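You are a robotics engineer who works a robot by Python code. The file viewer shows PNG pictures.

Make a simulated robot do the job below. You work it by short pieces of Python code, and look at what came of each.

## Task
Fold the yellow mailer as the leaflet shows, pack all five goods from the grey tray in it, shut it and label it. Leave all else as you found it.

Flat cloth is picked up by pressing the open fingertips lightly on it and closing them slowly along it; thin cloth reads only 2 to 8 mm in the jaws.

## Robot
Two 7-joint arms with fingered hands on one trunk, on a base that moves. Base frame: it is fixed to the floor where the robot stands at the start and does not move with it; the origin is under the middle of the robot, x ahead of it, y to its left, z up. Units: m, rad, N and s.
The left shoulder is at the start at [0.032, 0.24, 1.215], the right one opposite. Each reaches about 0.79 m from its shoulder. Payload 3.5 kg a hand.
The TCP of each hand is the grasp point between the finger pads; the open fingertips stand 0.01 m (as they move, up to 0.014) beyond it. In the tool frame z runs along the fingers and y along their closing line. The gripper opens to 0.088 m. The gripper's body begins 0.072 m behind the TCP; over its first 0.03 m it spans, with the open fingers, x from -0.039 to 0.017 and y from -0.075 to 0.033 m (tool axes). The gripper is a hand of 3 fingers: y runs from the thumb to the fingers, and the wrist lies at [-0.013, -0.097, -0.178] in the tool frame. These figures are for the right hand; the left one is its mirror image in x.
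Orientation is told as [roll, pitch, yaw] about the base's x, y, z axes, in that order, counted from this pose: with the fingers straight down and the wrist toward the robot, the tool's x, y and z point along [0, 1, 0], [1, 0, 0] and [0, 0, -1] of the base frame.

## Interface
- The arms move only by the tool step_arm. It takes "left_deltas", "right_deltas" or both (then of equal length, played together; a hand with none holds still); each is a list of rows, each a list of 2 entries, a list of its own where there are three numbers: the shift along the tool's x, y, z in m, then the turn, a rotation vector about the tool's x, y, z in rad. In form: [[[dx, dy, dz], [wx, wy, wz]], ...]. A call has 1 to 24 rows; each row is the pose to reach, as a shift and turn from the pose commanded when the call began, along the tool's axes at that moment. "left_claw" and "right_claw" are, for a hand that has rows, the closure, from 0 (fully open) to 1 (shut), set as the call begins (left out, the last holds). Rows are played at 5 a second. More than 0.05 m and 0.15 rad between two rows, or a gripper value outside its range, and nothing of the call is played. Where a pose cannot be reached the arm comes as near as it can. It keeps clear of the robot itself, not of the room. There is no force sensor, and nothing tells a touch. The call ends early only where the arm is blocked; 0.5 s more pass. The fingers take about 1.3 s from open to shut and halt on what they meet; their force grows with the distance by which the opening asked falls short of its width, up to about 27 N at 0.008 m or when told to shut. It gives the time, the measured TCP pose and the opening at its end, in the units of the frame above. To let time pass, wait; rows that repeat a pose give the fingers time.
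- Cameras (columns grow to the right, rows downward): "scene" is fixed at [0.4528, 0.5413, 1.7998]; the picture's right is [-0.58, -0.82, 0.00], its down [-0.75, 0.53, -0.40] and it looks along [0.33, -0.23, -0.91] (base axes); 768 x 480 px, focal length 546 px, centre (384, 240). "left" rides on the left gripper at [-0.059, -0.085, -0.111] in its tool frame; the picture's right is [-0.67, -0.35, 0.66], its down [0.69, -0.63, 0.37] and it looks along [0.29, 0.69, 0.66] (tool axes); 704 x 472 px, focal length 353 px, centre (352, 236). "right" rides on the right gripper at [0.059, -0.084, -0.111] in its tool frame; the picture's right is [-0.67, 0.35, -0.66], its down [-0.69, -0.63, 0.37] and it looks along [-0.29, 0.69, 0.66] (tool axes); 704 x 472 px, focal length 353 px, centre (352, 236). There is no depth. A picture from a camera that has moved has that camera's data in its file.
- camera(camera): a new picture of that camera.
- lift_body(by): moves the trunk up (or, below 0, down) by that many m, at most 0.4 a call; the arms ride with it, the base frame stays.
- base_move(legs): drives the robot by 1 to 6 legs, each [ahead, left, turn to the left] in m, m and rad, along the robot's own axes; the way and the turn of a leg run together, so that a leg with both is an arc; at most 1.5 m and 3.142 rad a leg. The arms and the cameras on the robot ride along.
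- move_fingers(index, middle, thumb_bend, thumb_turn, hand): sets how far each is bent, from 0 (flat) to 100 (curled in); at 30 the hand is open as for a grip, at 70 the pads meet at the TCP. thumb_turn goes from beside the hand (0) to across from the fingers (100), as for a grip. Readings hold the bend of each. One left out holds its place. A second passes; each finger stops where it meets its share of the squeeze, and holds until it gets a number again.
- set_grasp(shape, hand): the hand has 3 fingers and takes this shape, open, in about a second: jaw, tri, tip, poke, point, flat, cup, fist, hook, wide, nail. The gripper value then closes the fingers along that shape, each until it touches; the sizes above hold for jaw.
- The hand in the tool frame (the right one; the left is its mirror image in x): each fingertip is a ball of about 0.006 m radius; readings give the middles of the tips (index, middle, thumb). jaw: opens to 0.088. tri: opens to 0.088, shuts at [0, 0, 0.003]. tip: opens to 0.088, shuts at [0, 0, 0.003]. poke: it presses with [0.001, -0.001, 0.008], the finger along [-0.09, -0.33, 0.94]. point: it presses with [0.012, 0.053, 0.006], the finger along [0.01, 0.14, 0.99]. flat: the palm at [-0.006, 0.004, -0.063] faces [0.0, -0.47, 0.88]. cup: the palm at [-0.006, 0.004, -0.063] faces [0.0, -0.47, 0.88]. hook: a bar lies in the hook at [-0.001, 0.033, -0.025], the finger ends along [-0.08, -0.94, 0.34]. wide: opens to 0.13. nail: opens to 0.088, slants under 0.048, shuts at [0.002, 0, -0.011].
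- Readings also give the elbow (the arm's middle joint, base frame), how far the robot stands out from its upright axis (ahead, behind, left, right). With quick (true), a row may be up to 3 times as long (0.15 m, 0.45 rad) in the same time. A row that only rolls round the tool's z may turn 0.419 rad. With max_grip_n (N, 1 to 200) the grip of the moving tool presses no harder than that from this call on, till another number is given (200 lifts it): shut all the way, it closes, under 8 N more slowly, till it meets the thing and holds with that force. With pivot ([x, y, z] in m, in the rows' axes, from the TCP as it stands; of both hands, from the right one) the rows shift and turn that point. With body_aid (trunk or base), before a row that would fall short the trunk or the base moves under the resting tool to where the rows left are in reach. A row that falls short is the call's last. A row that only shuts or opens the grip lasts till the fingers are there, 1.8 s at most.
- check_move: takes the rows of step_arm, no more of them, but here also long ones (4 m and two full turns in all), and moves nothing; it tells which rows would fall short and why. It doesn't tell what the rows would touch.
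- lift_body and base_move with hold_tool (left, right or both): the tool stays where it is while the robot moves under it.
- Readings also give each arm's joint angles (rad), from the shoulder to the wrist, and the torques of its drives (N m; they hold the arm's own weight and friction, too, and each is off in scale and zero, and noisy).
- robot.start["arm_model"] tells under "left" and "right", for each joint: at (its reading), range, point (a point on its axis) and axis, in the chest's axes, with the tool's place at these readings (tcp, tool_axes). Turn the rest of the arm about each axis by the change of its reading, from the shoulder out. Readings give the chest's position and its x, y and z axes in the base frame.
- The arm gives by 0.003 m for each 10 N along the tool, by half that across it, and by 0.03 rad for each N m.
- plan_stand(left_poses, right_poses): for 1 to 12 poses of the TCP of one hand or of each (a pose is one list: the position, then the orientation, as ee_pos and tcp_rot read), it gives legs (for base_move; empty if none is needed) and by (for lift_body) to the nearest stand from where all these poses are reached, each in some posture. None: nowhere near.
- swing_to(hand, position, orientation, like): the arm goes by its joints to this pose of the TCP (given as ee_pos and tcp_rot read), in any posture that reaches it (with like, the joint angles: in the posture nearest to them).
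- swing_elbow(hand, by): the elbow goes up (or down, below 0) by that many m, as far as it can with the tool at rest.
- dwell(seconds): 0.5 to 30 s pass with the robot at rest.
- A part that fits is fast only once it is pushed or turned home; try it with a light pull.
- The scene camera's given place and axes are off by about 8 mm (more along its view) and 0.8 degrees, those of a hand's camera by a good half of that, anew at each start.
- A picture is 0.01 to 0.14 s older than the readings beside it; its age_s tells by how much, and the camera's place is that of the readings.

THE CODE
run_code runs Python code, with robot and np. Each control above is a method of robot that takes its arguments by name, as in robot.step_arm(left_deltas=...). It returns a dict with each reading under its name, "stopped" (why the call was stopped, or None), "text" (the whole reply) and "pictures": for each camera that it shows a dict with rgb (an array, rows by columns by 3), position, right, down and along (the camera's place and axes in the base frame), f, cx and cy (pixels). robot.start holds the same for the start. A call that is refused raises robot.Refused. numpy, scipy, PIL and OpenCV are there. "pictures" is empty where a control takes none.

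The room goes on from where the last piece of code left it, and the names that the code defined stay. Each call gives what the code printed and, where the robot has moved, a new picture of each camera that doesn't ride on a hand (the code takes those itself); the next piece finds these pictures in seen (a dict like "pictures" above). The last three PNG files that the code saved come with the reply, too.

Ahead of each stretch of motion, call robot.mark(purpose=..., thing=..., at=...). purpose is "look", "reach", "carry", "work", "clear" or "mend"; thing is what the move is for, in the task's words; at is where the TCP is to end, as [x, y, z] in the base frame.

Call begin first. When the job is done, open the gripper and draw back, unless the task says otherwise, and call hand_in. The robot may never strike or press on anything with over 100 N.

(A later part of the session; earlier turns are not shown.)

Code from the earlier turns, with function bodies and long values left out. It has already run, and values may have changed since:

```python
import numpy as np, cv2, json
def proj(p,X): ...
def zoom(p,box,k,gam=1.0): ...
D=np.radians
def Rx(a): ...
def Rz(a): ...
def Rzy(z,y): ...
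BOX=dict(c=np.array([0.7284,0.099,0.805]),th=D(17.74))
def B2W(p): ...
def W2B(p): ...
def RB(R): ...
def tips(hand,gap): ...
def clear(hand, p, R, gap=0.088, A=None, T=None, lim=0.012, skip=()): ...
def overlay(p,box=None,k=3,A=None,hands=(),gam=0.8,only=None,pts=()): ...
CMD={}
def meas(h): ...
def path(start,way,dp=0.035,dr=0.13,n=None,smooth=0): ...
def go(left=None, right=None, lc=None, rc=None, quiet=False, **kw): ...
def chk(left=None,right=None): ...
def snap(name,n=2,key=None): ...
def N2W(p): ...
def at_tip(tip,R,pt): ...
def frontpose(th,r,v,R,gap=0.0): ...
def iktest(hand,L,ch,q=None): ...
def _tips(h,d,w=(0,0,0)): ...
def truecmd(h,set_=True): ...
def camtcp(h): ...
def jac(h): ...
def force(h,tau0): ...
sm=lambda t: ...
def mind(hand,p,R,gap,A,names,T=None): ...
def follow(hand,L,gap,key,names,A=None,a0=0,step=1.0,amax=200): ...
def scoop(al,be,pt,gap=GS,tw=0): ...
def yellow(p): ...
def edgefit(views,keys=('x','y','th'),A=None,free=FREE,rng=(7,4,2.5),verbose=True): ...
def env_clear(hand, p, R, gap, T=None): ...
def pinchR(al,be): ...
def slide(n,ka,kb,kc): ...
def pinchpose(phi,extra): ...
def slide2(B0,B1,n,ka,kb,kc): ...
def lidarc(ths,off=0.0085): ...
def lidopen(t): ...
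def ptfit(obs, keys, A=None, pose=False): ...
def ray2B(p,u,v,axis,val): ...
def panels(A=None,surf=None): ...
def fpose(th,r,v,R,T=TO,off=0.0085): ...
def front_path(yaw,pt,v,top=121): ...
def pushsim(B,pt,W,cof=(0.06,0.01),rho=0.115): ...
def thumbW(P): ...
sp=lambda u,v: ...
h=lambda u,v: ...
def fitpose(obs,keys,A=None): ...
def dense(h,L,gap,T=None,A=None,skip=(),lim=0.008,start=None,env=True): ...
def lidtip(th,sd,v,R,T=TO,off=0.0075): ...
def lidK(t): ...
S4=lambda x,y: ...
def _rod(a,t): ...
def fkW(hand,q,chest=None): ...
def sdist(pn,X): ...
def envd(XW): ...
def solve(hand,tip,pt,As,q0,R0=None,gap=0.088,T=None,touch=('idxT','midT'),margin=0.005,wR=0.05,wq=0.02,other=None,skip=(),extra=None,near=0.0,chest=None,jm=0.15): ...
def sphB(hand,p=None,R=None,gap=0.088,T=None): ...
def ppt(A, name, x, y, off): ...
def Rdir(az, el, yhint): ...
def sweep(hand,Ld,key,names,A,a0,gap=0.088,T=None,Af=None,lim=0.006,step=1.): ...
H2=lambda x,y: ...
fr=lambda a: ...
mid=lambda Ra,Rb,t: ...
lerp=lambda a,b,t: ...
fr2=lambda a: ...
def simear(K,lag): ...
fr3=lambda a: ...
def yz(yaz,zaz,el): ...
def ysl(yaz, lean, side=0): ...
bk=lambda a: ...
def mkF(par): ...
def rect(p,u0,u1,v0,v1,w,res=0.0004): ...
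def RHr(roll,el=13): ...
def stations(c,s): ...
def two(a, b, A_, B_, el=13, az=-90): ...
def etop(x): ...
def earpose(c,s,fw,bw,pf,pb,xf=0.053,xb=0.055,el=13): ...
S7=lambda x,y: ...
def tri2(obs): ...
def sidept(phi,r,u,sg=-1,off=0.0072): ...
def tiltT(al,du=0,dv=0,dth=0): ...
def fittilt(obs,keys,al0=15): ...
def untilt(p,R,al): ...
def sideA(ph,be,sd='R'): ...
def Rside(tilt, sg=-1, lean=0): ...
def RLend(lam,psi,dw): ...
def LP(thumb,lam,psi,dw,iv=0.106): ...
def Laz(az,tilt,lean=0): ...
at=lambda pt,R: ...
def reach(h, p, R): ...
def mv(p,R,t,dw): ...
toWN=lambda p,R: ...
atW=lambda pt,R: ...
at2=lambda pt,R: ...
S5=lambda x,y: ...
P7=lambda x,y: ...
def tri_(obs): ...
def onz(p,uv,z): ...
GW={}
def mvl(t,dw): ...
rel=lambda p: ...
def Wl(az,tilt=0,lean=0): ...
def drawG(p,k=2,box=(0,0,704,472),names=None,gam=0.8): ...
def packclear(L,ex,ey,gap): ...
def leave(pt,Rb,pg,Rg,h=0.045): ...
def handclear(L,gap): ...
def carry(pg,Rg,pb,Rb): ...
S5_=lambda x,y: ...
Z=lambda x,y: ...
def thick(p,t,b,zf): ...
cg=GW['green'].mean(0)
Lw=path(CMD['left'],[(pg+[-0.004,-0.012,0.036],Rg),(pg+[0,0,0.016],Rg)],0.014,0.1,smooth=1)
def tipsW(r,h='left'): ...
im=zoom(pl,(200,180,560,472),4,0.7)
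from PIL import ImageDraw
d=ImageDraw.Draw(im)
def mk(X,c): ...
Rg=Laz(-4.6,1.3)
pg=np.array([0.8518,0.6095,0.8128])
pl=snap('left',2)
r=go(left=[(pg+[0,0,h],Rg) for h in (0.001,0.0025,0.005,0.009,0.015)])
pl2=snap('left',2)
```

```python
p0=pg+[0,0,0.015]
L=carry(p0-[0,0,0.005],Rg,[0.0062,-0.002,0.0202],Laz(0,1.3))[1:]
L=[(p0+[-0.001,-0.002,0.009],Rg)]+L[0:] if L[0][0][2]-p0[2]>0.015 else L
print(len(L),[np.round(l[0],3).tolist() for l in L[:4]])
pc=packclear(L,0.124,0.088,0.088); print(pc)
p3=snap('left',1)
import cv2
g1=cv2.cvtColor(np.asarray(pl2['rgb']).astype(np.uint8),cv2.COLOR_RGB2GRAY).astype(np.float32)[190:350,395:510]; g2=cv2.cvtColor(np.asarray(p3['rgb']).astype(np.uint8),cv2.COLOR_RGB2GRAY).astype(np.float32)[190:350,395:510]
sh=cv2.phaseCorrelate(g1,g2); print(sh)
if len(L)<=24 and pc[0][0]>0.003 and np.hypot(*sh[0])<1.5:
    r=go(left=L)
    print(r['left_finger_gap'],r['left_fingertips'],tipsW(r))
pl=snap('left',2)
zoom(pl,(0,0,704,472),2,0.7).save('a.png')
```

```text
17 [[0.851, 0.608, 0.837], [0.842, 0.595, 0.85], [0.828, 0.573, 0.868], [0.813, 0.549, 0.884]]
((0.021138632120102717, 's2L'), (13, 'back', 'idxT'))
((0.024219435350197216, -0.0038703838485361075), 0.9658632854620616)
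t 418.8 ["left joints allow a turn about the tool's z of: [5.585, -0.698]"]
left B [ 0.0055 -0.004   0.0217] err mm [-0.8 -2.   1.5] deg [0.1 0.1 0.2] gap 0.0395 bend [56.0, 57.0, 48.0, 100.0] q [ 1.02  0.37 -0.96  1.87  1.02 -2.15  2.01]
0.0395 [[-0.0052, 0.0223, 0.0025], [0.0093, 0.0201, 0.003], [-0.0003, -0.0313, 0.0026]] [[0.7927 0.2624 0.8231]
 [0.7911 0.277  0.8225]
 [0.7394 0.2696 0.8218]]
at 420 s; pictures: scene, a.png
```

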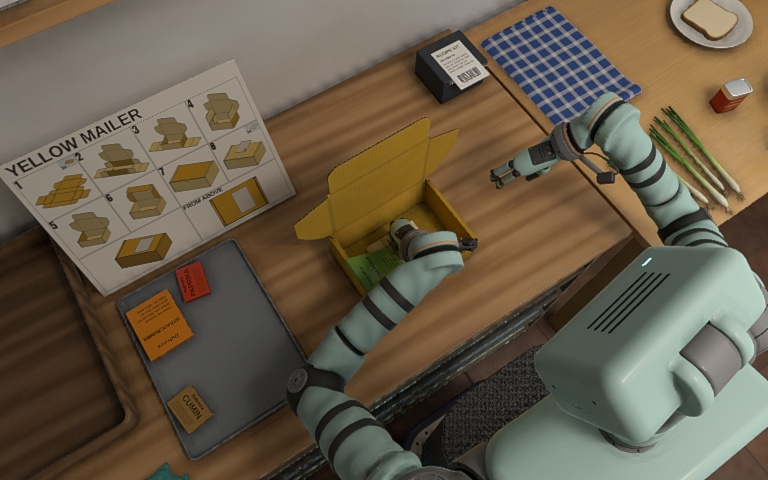

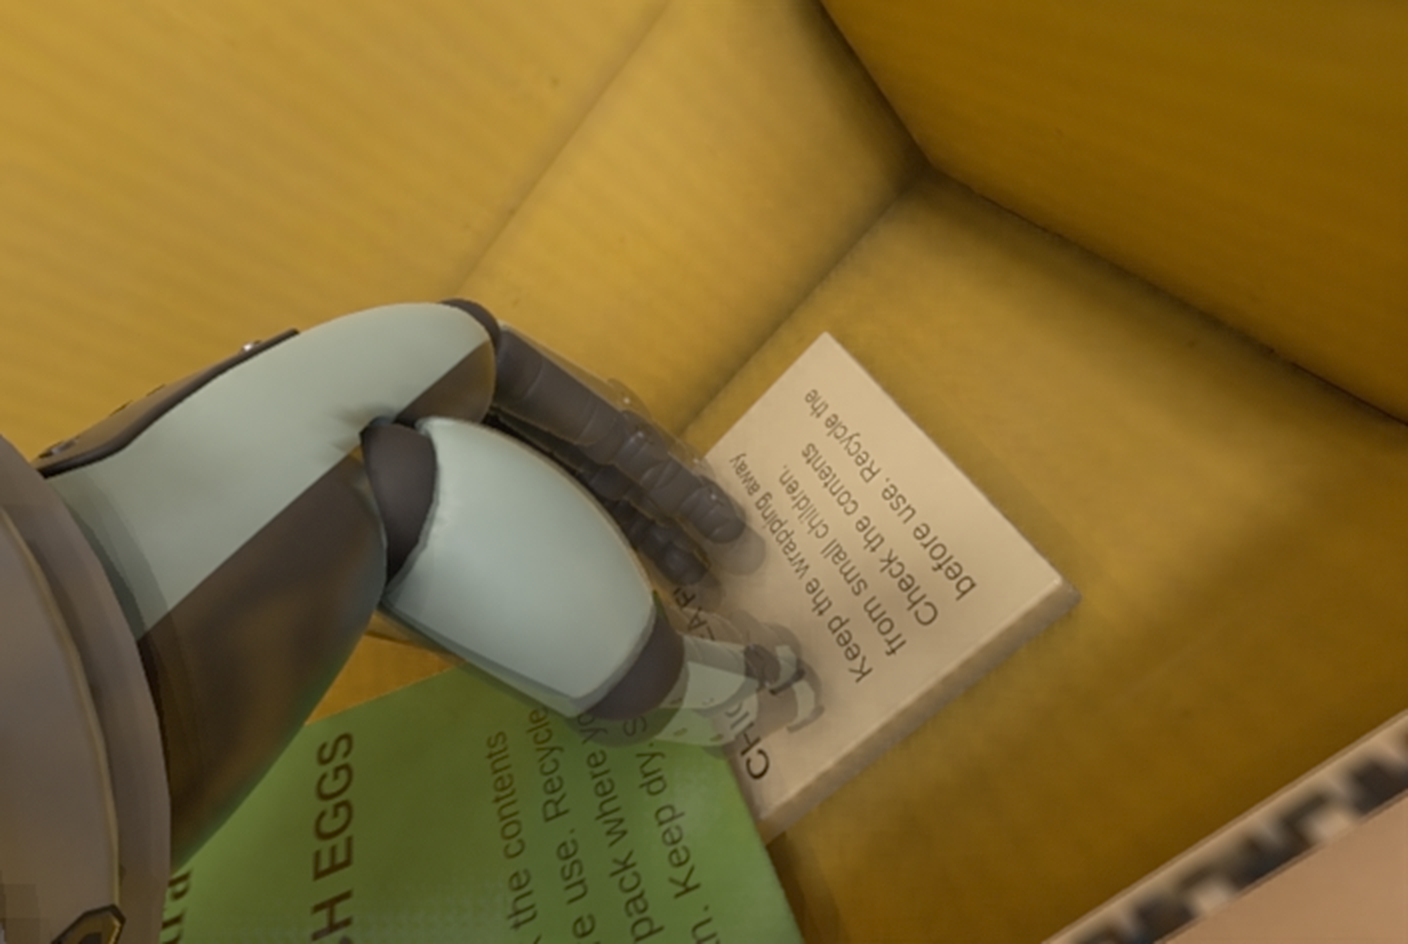

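```python
ps=snap('scene',3); pl=snap('left',2); pr=snap('right',2)
zoom(ps,(310,170,470,320),8,0.7).save('a.png')
zoom(pl,(0,0,704,472),2,0.7).save('b.png')
zoom(pr,(0,0,704,472),2,0.7).save('c.png')
r=robot.camera(camera='left'); print({k:v for k,v in r.items() if k.startswith('left') or k=='time_s'})
```

```text
{}
at 420 s; pictures: a.png, b.png, c.png
```

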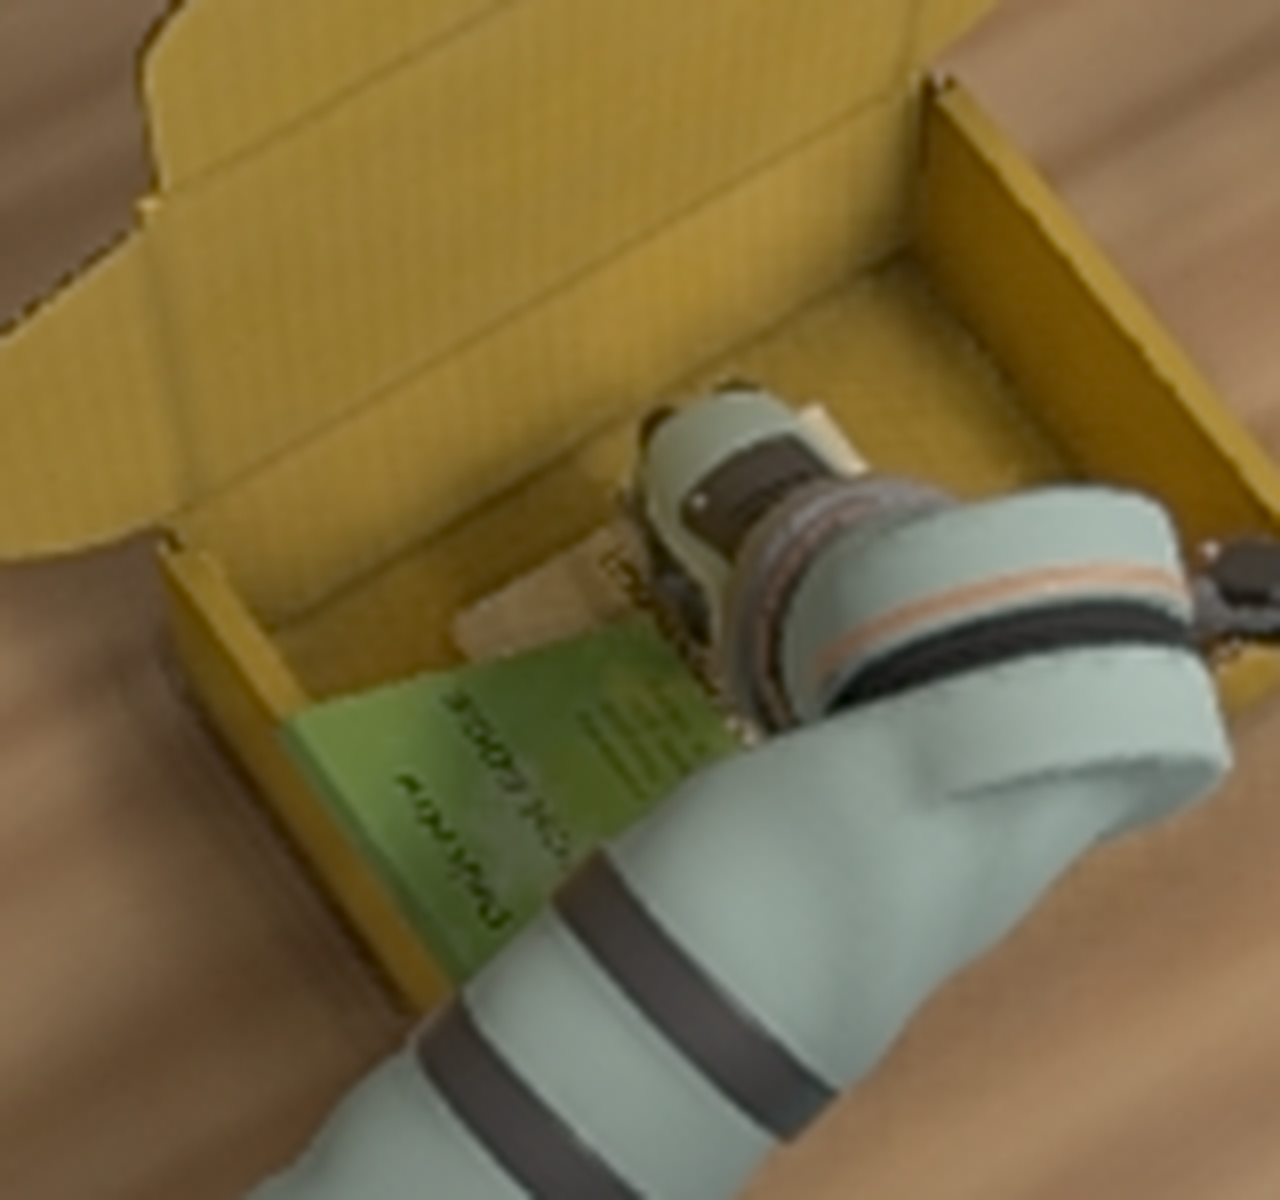

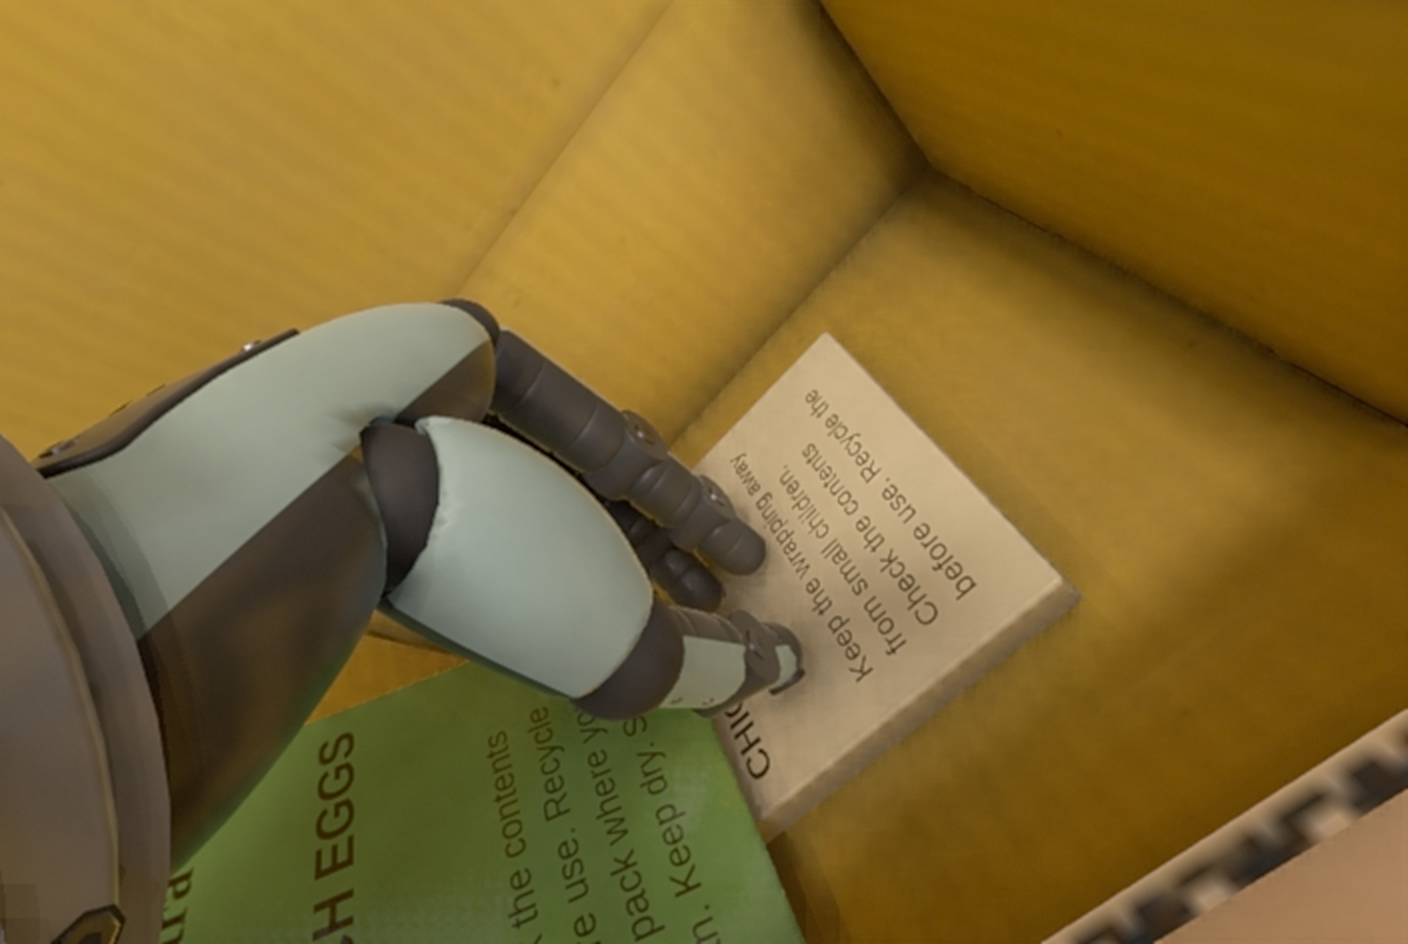

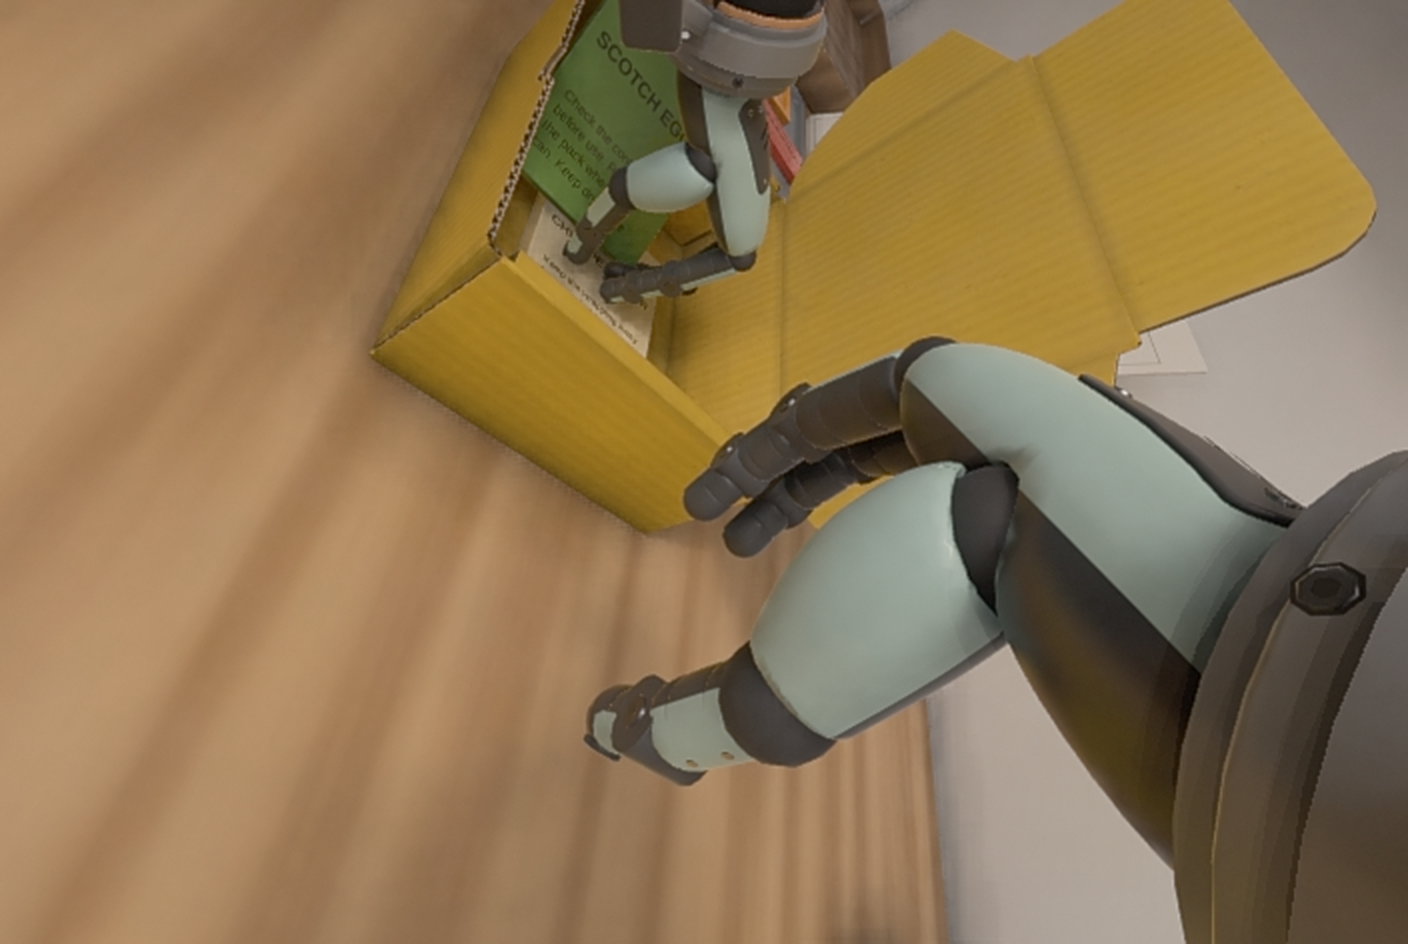

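```python
from scipy.optimize import least_squares
from scipy.spatial.transform import Rotation as Ro
S8_=lambda x,y:np.array([310+x/8-0.5,170+y/8-0.5]); h2=lambda x,y:np.array([x/2-0.5,y/2-0.5])
EX,EY=0.044,0.062
def gc(x):
    R=Ro.from_rotvec(x[3:]).as_matrix(); return [x[:3]+R@np.array(c) for c in [(EX,EY,0),(EX,-EY,0),(-EX,-EY,0),(-EX,EY,0)]]  # rear-up, rear-low, front-low, front-up
def res(x):
    C=[B2W(c) for c in gc(x)]; o=[]
    for p,i,q in [(ps,0,S8_(292,720)),(pr,1,h2(634,266))]: o+=list(proj(p,C[i])-q)
    for p,i,j,q in [(ps,0,1,S8_(640,616)),(ps,0,3,S8_(470,970)),(ps,1,2,S8_(722,715)),(pl,0,1,h2(307,722)),(pl,0,1,h2(466,661)),(pl,1,2,h2(716,724)),(pl,1,2,h2(798,940)),(pr,1,2,h2(527,174)),(pr,0,1,h2(668,215))]:
        a,b=proj(p,C[i]),proj(p,C[j]); t=(b-a)/np.linalg.norm(b-a); o.append(t[0]*(q-a)[1]-t[1]*(q-a)[0])
    return np.array(o)
s=least_squares(res,[-0.02,0.06,0.05,0.7,0,0]); print(np.round(s.fun,1)); print(np.round(gc(s.x),4), np.degrees(s.x[3:]))
GX=s.x.copy()
print([W2B(onz(pl,h2(*q),BOX['c'][2]+0.012)).round(4) for q in [(825,333),(1060,580),(758,820)]], W2B(onz(ps,S8_(448,612),BOX['c'][2]+0.012)).round(4))
overlay(pl,(0,0,704,472),2).save('a.png'); overlay(pr,(100,0,704,300),2.5).save('b.png')
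```

```text
[ 0.8 -0.7 -1.7  1.7 -0.2 -0.9  1.3 -0.4  0.8 -2.1  1.  -0.4 -0.7]
[[ 0.0173  0.1132  0.0944]
 [ 0.0188  0.0122  0.0225]
 [-0.0691  0.0136  0.0187]
 [-0.0706  0.1146  0.0906]] [35.4647 -2.687  -0.1208]
[array([ 0.0486, -0.0542,  0.012 ]), array([-0.0343, -0.0543,  0.012 ]), array([-0.0346,  0.0169,  0.012 ])] [0.0515 0.0548 0.012 ]
at 420 s; pictures: a.png, b.png
```

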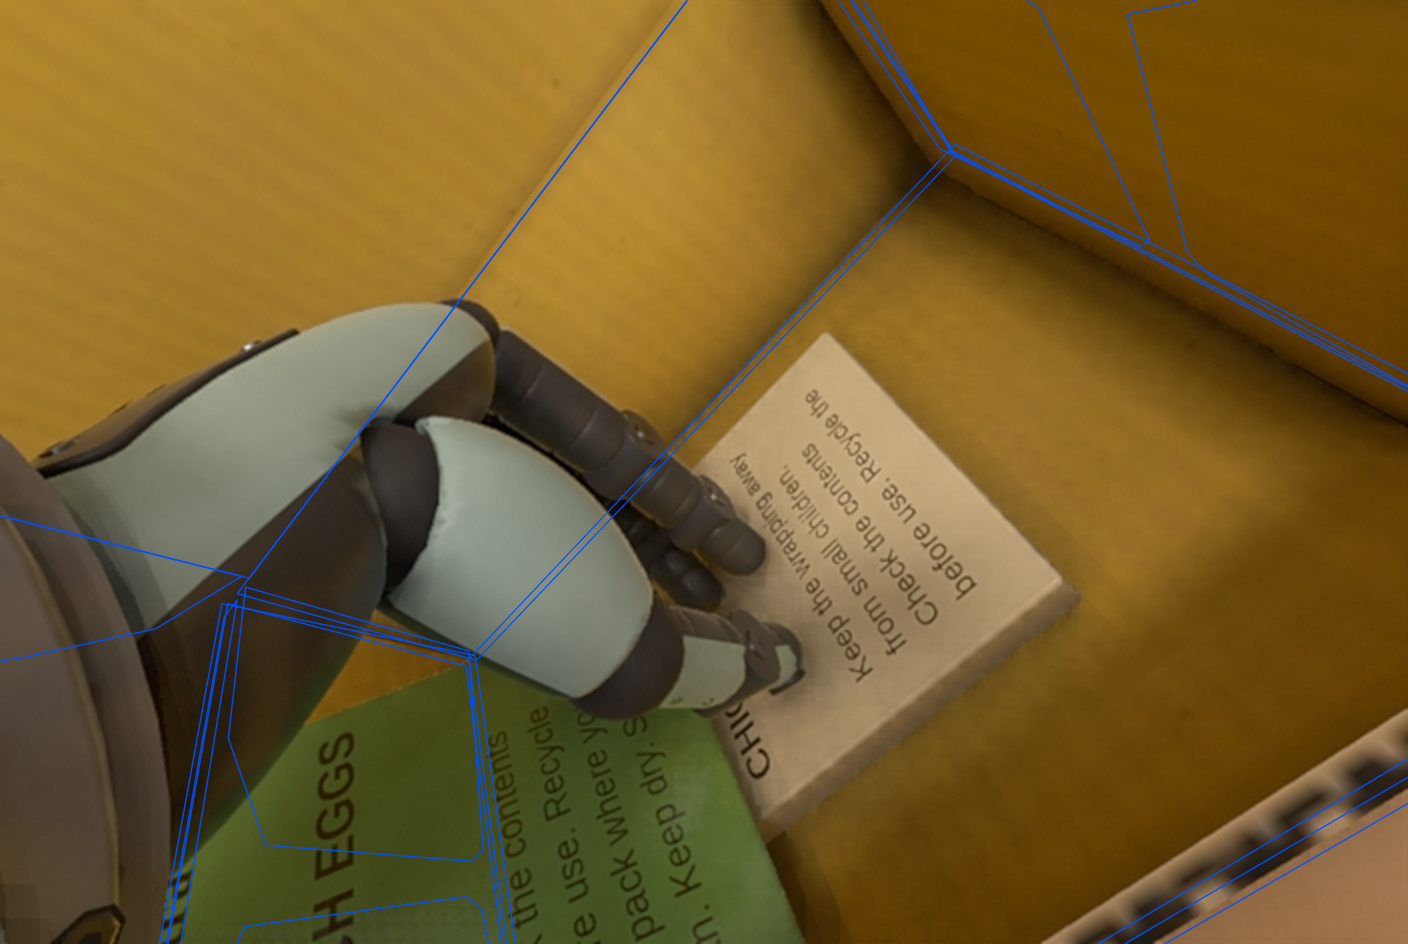

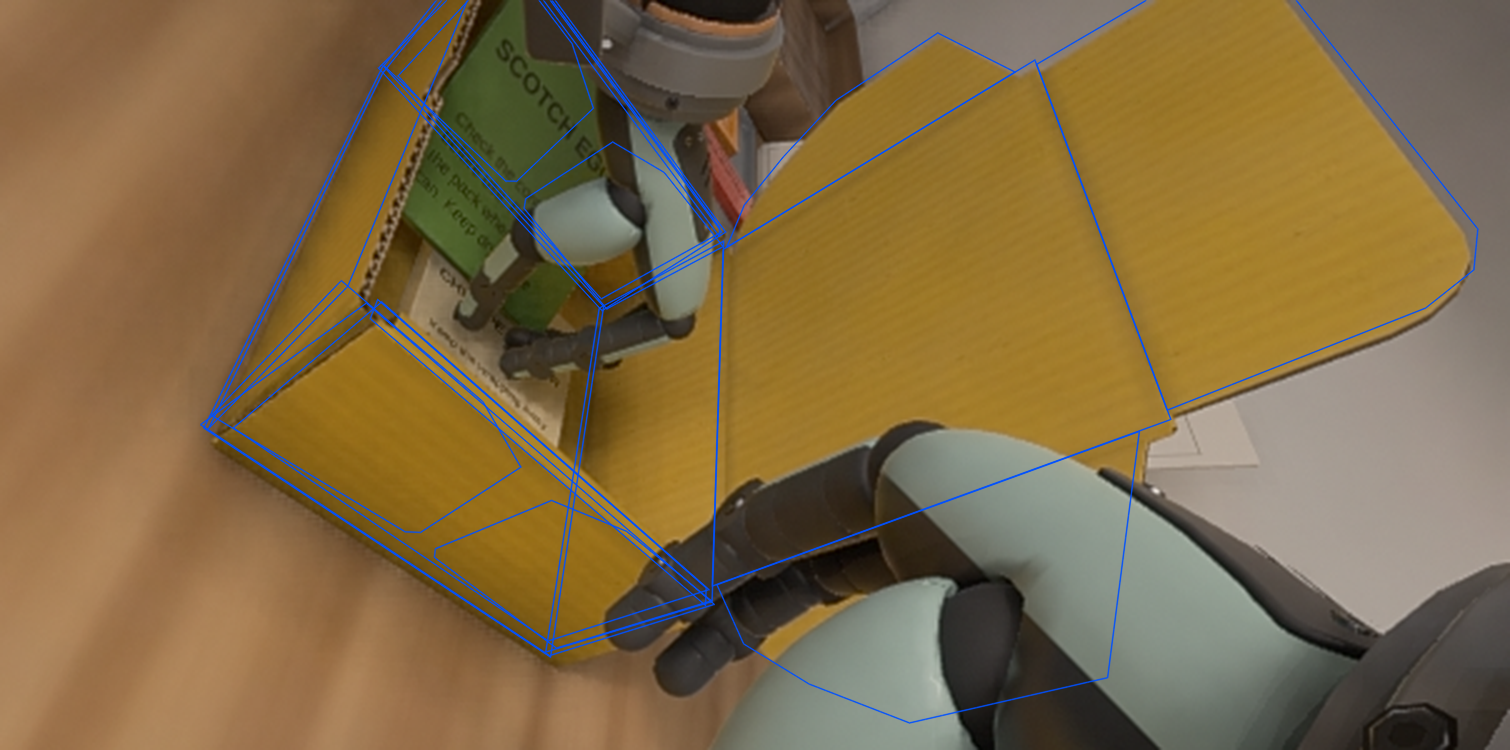

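```python
RP=Ro.from_rotvec(GX[3:]).as_matrix(); cP=GX[:3].copy()
nP=np.array([0,-np.sin(D(35.5)),np.cos(D(35.5))]); bP=np.array([0,np.cos(D(35.5)),np.sin(D(35.5))]); aP=np.array([1.,0,0])
Rh=Rzy(-nP,aP)@Rx(0)
def thumbpose(u,n,b=0.0,gap=0.104,R=None):
    R=Rh if R is None else R
    e=cP+RP@np.array([-EX,b,0]); X=np.array([u,e[1],e[2]])+nP*n
    t=np.array([-0.0004,-(gap/2+0.006),np.interp(gap,[0.088,0.1,0.11],[0.0007,-0.0023,-0.0055])])
    return (B2W(X-R@t),RB(R))
print(cP+RP@np.array([-EX,0,0]))
P0=thumbpose(-0.0725,0.014)
c0=CMD['left']
way=[(B2W([0.000,-0.004,0.042]),mid(c0[1],P0[1],0.25)),(B2W([-0.006,0.022,0.060]),mid(c0[1],P0[1],0.7)),(P0[0]+RB(np.eye(3))@np.array([0.003,-0.012,0.003]),mid(c0[1],P0[1],0.95)),P0]
Lm=path(c0,way,0.02,0.11,smooth=1); print(len(Lm))
for p,R in Lm:
    pb=W2B(p); Rb=Rz(-BOX['th'])@R
    T=pb+np.array(tips('left',0.104))@Rb.T
    print(pb.round(3),((T-cP)@nP).round(3),clear('left',pb,Rb,0.104,skip=('base',),lim=0.02))
print(chk(left=Lm+[thumbpose(-0.055,0.0)]))
```

```text
[-0.0699  0.0641  0.0547]
6
[ 0.002 -0.002  0.034] [0.025 0.018 0.022] {'front': ('thu', 16), 'back': ('idxT', 11), 'lid': ('mid', 18)}
[-0.001  0.003  0.045] [0.031 0.025 0.028] {'front': ('thu', 14), 'back': ('idxT', 15), 'lid': ('mid', 19)}
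[-0.004  0.012  0.053] [0.031 0.027 0.03 ] {'front': ('thu', 12), 'back': ('idxT', 17)}
[-0.007  0.025  0.06 ] [0.029 0.026 0.028] {'front': ('thu', 10)}
[-0.01   0.04   0.063] [0.022 0.021 0.022] {'front': ('thu', 6)}
[-0.014  0.058  0.063] [0.011 0.011 0.012] {'front': ('thu', 2)}
every row is in reach
left fingertips at the last pose, as now bent (base frame): [[0.776, 0.337, 0.85], [0.775, 0.348, 0.858], [0.752, 0.341, 0.854]]
at 420 s; pictures: scene
```

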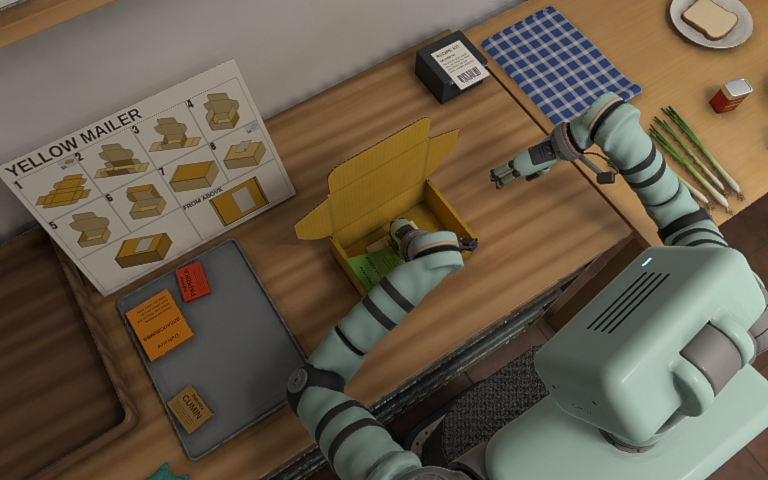

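```python
P0=thumbpose(-0.0705,0.014); way[-1]=P0
Lm=path(c0,way,0.016,0.1,smooth=1); print(len(Lm))
robot.mark(purpose='mend',thing='scotch eggs pack',at=P0[0].tolist())
r=go(left=Lm,lc=1-0.104/0.13,max_grip_n=200)
TB=W2B_all=np.array([W2B(x) for x in tipsW(r)]); print(r['left_fingertips'],TB.round(4),((TB-cP)@RP).round(4))
ps=snap('scene',2); pl=snap('left',2); pr=snap('right',2)
def drawP(p,box,k,x=None):
    im=overlay(p,box,k,only=('front','s2L')); d=ImageDraw.Draw(im)
    C=[(proj(p,B2W(c))+0.5-box[:2])*k for c in gc(GX if x is None else x)]
    d.line([tuple(c) for c in C+C[:1]],fill='red',width=1)
    return im
drawP(pl,(100,100,600,472),3).save('a.png'); drawP(pr,(200,0,450,200),5).save('b.png')
```

```text
7
t 422.5 ["left joints allow a turn about the tool's z of: [2.618, -0.524]"]
left B [-0.0123  0.0568  0.0647] err mm [ 0.1 -1.6  1.3] deg [-0.1  0.2  0.1] gap 0.0988 bend [25.0, 25.0, 4.0, 98.0] q [ 1.58  0.44 -1.47  1.83  1.94 -2.72  2.61]
[[-0.0047, 0.0551, -0.0004], [0.0085, 0.0576, -0.0016], [-0.0004, -0.0584, -0.0027]] [[ 0.0428  0.0529  0.0621]
 [ 0.0452  0.0629  0.0707]
 [-0.0707  0.0548  0.0669]] [[ 0.0691 -0.0062  0.0075]
 [ 0.0717  0.0069  0.0086]
 [-0.0441 -0.0004  0.0154]]
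at 422 s; pictures: scene, a.png, b.png
```

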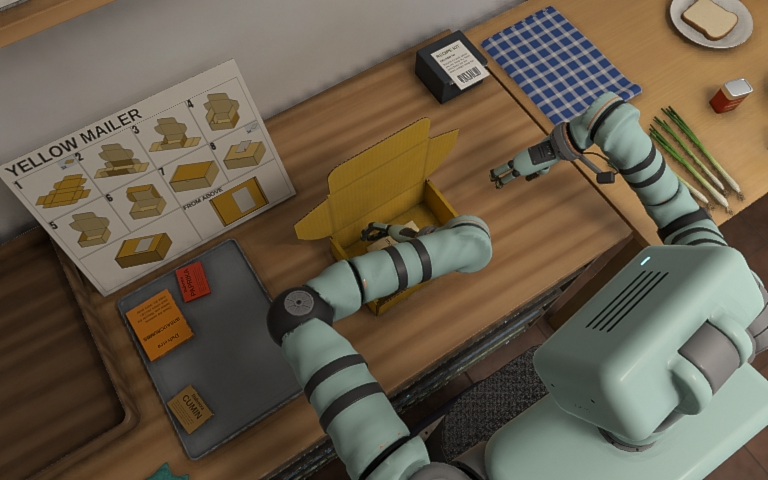

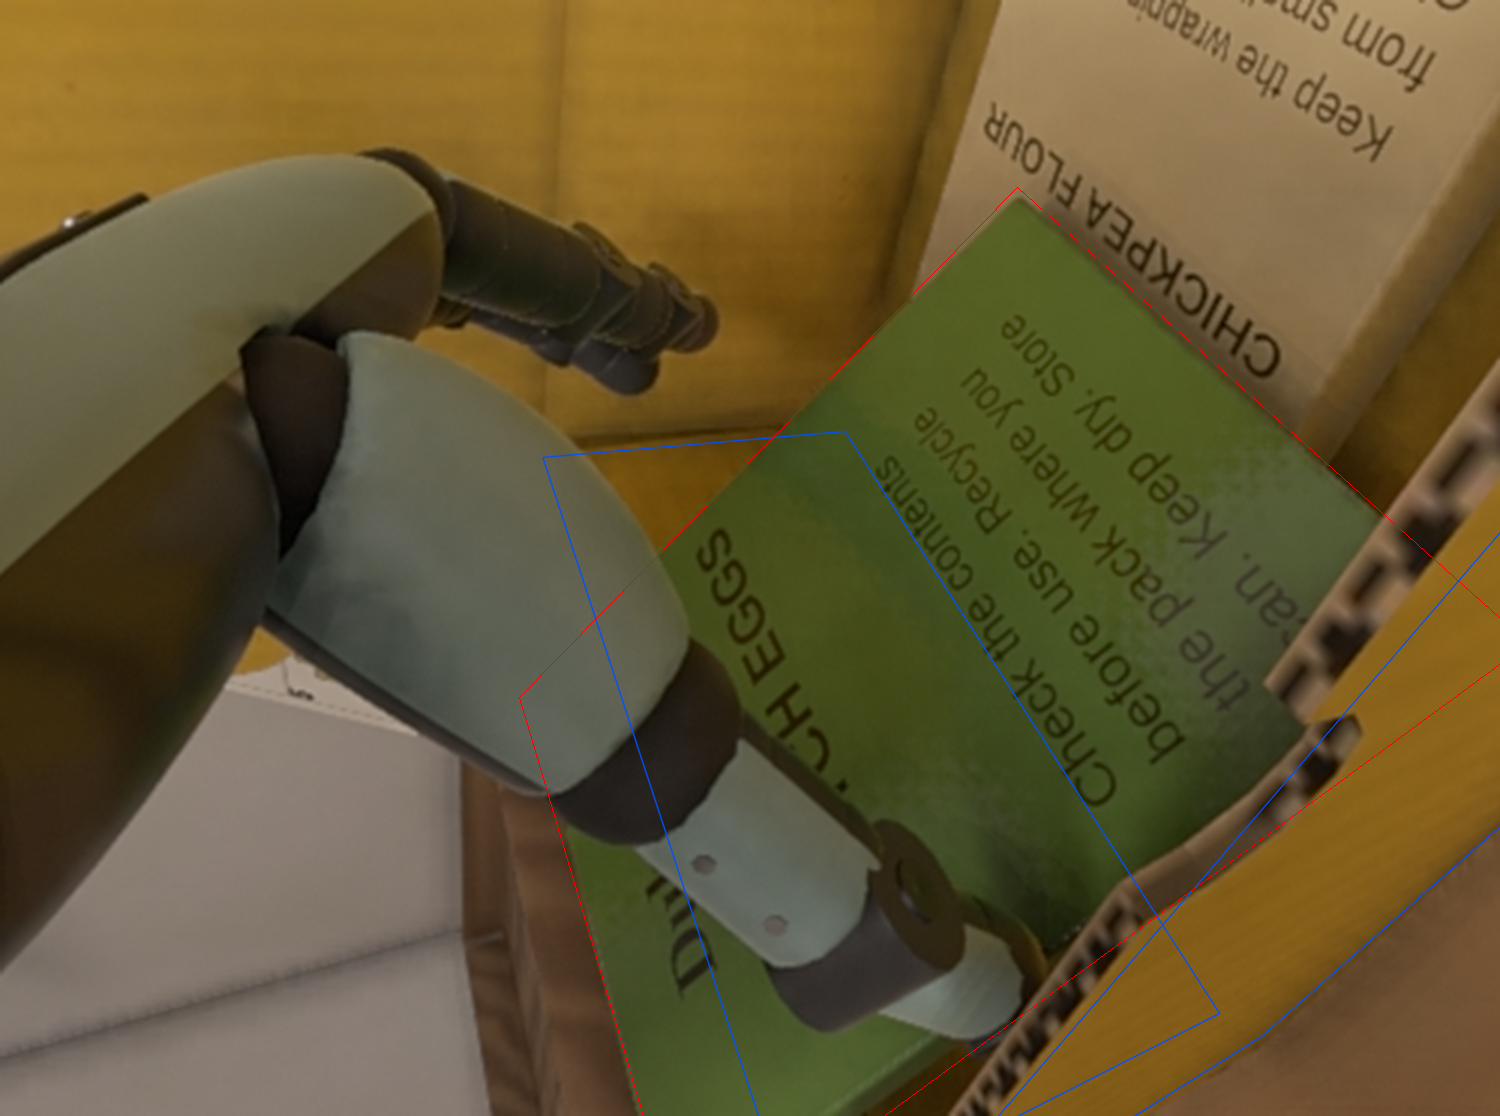

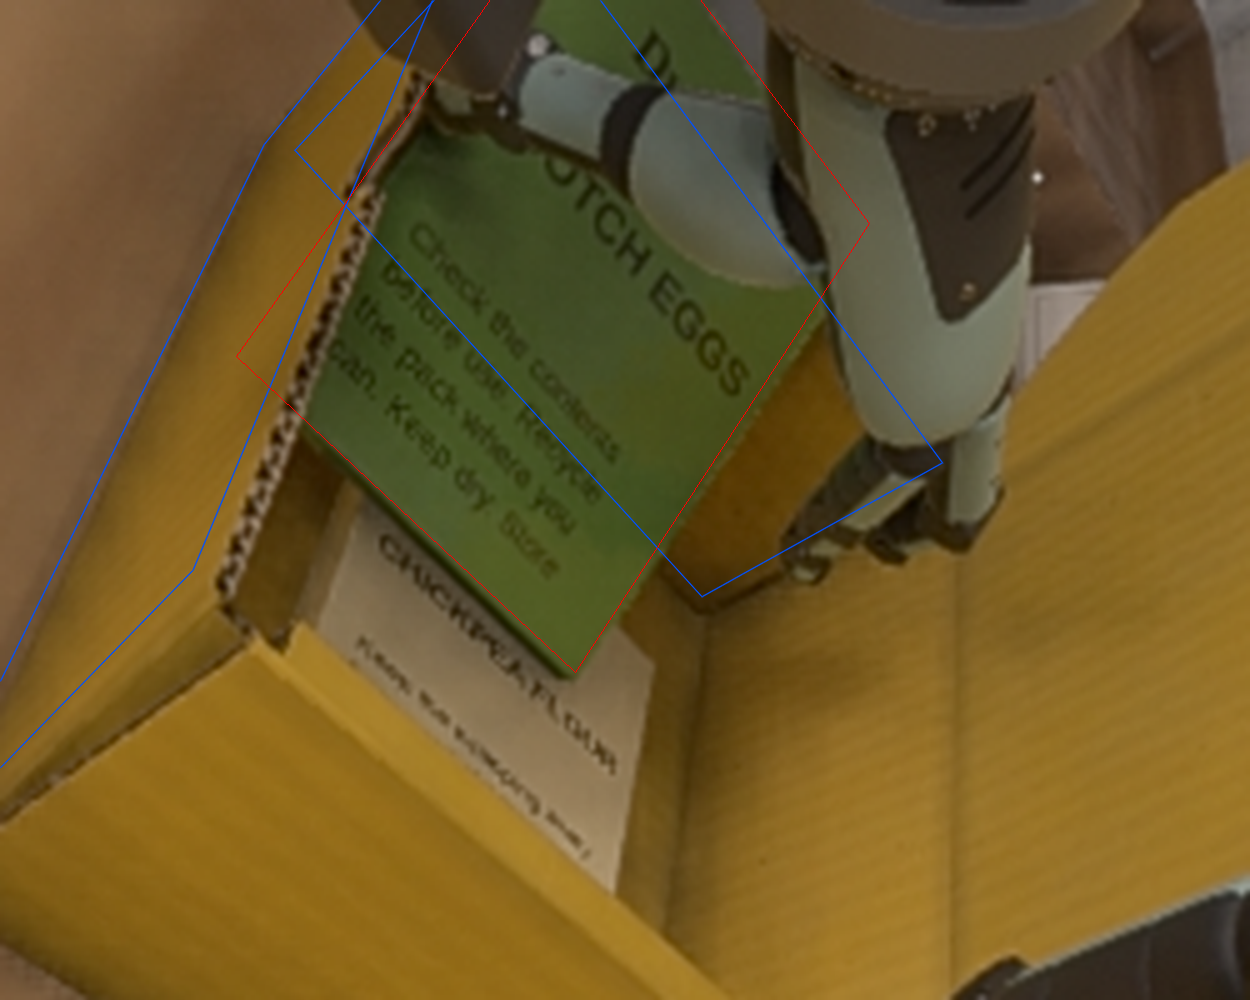

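```python
Q3=lambda x,y:np.array([100+x/3-0.5,100+y/3-0.5]); Q5=lambda x,y:np.array([200+x/5-0.5,y/5-0.5])
im=zoom(pl,(340,370,500,472),9,0.55); im.save('a.png')
def res2(x):
    C=[B2W(c) for c in gc(x)]; o=[]
    for p,i,q in [(pl,1,Q3(1018,198)),(pr,1,Q5(570,668))]: o+=list(proj(p,C[i])-q)
    for p,i,j,q in [(pl,0,1,Q3(665,552)),(pl,1,2,Q3(1375,522)),(pl,0,3,Q3(568,830)),(pl,0,3,Q3(642,1112)),(pl,2,3,Q3(945,1040)),(pl,2,3,Q3(832,1110)),(pr,1,2,Q5(312,428)),(pr,0,1,Q5(818,305))]:
        a,b=proj(p,C[i]),proj(p,C[j]); t=(b-a)/np.linalg.norm(b-a); o.append(t[0]*(q-a)[1]-t[1]*(q-a)[0])
    return np.array(o)
s=least_squares(res2,GX); print(np.round(s.fun,1)); print(np.round(gc(s.x),4), np.degrees(s.x[3:]))
GX2=s.x.copy()
print(W2B(pl['position']), [W2B(onz(pl,Q3(*q),BOX['c'][2]+0.0772)).round(4) for q in [(1495,365),(1265,685),(1120,885),(950,1112)]])
```

```text
[ 0.7 -0.1  0.8  2.  -0.2 -0.4 -0.  -0.2 -1.4  2.  -0.7  1.1]
[[ 0.021   0.1161  0.0914]
 [ 0.0214  0.0155  0.019 ]
 [-0.0666  0.0153  0.0187]
 [-0.067   0.116   0.0911]] [35.759  -0.1538  0.1815]
[-0.0989 -0.0531  0.1229] [array([-0.078 , -0.0326,  0.0772]), array([-0.0784, -0.0111,  0.0772]), array([-0.0787,  0.0101,  0.0772]), array([-0.079 ,  0.0505,  0.0772])]
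at 422 s; pictures: a.png
```

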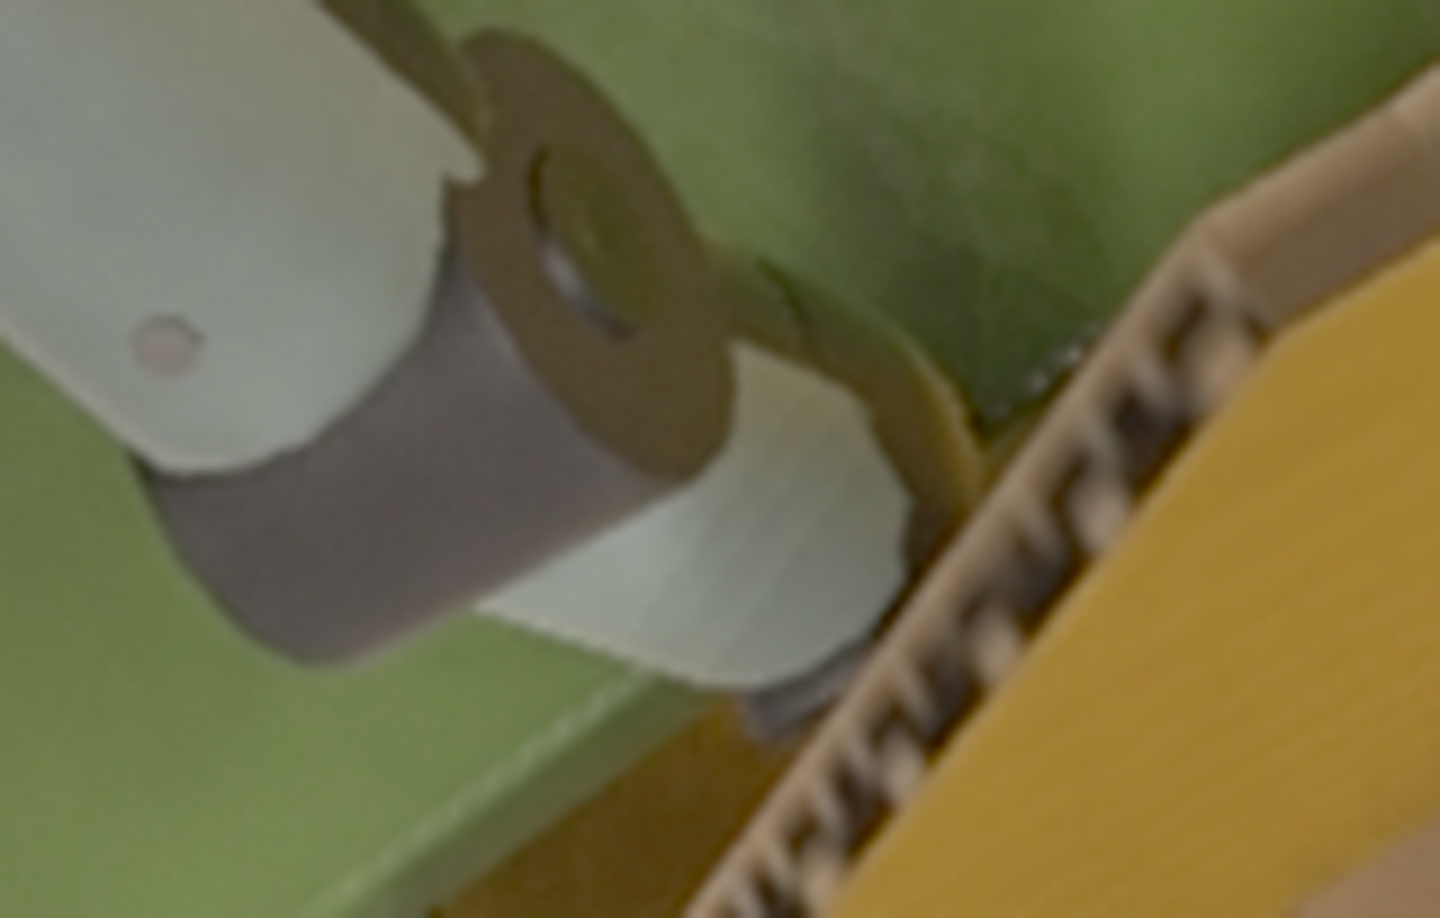

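```python
GX=GX2; RP=Ro.from_rotvec(GX[3:]).as_matrix(); cP=GX[:3].copy()
print(((TB-cP)@RP).round(4))
c0=CMD['left']; dB=lambda a,n,b=0:RB(np.eye(3))@(aP*a+nP*n+bP*b)
n0=float(((TB[2]-cP)@RP)[2]); print(n0)
rows=[(0.0003,0.008),(0.0005,0.0036),(0.005,0.0032),(0.011,0.003),(0.017,0.003),(0.0145,0.0025),(0.012,-0.001)]
Ln=[(c0[0]+dB(a,n-n0),c0[1]) for a,n in rows]
r=go(left=Ln)
TB=np.array([W2B(x) for x in tipsW(r)]); print(r['left_fingertips'],TB.round(4),((TB-cP)@RP).round(4))
pl=snap('left',2); pr=snap('right',2)
drawP(pl,(100,100,600,472),3).save('a.png'); drawP(pr,(200,0,450,200),5).save('b.png')
```

```text
[[ 0.0656 -0.0066  0.0131]
 [ 0.0681  0.0066  0.0142]
 [-0.0479 -0.0017  0.016 ]]
0.01604849147113751
Traceback (most recent call last):
  File "code184", line 7, in <module>
    r=go(left=Ln)
TypeError: 'list' object is not callable
at 422 s; pictures: none, as the robot has not moved
```

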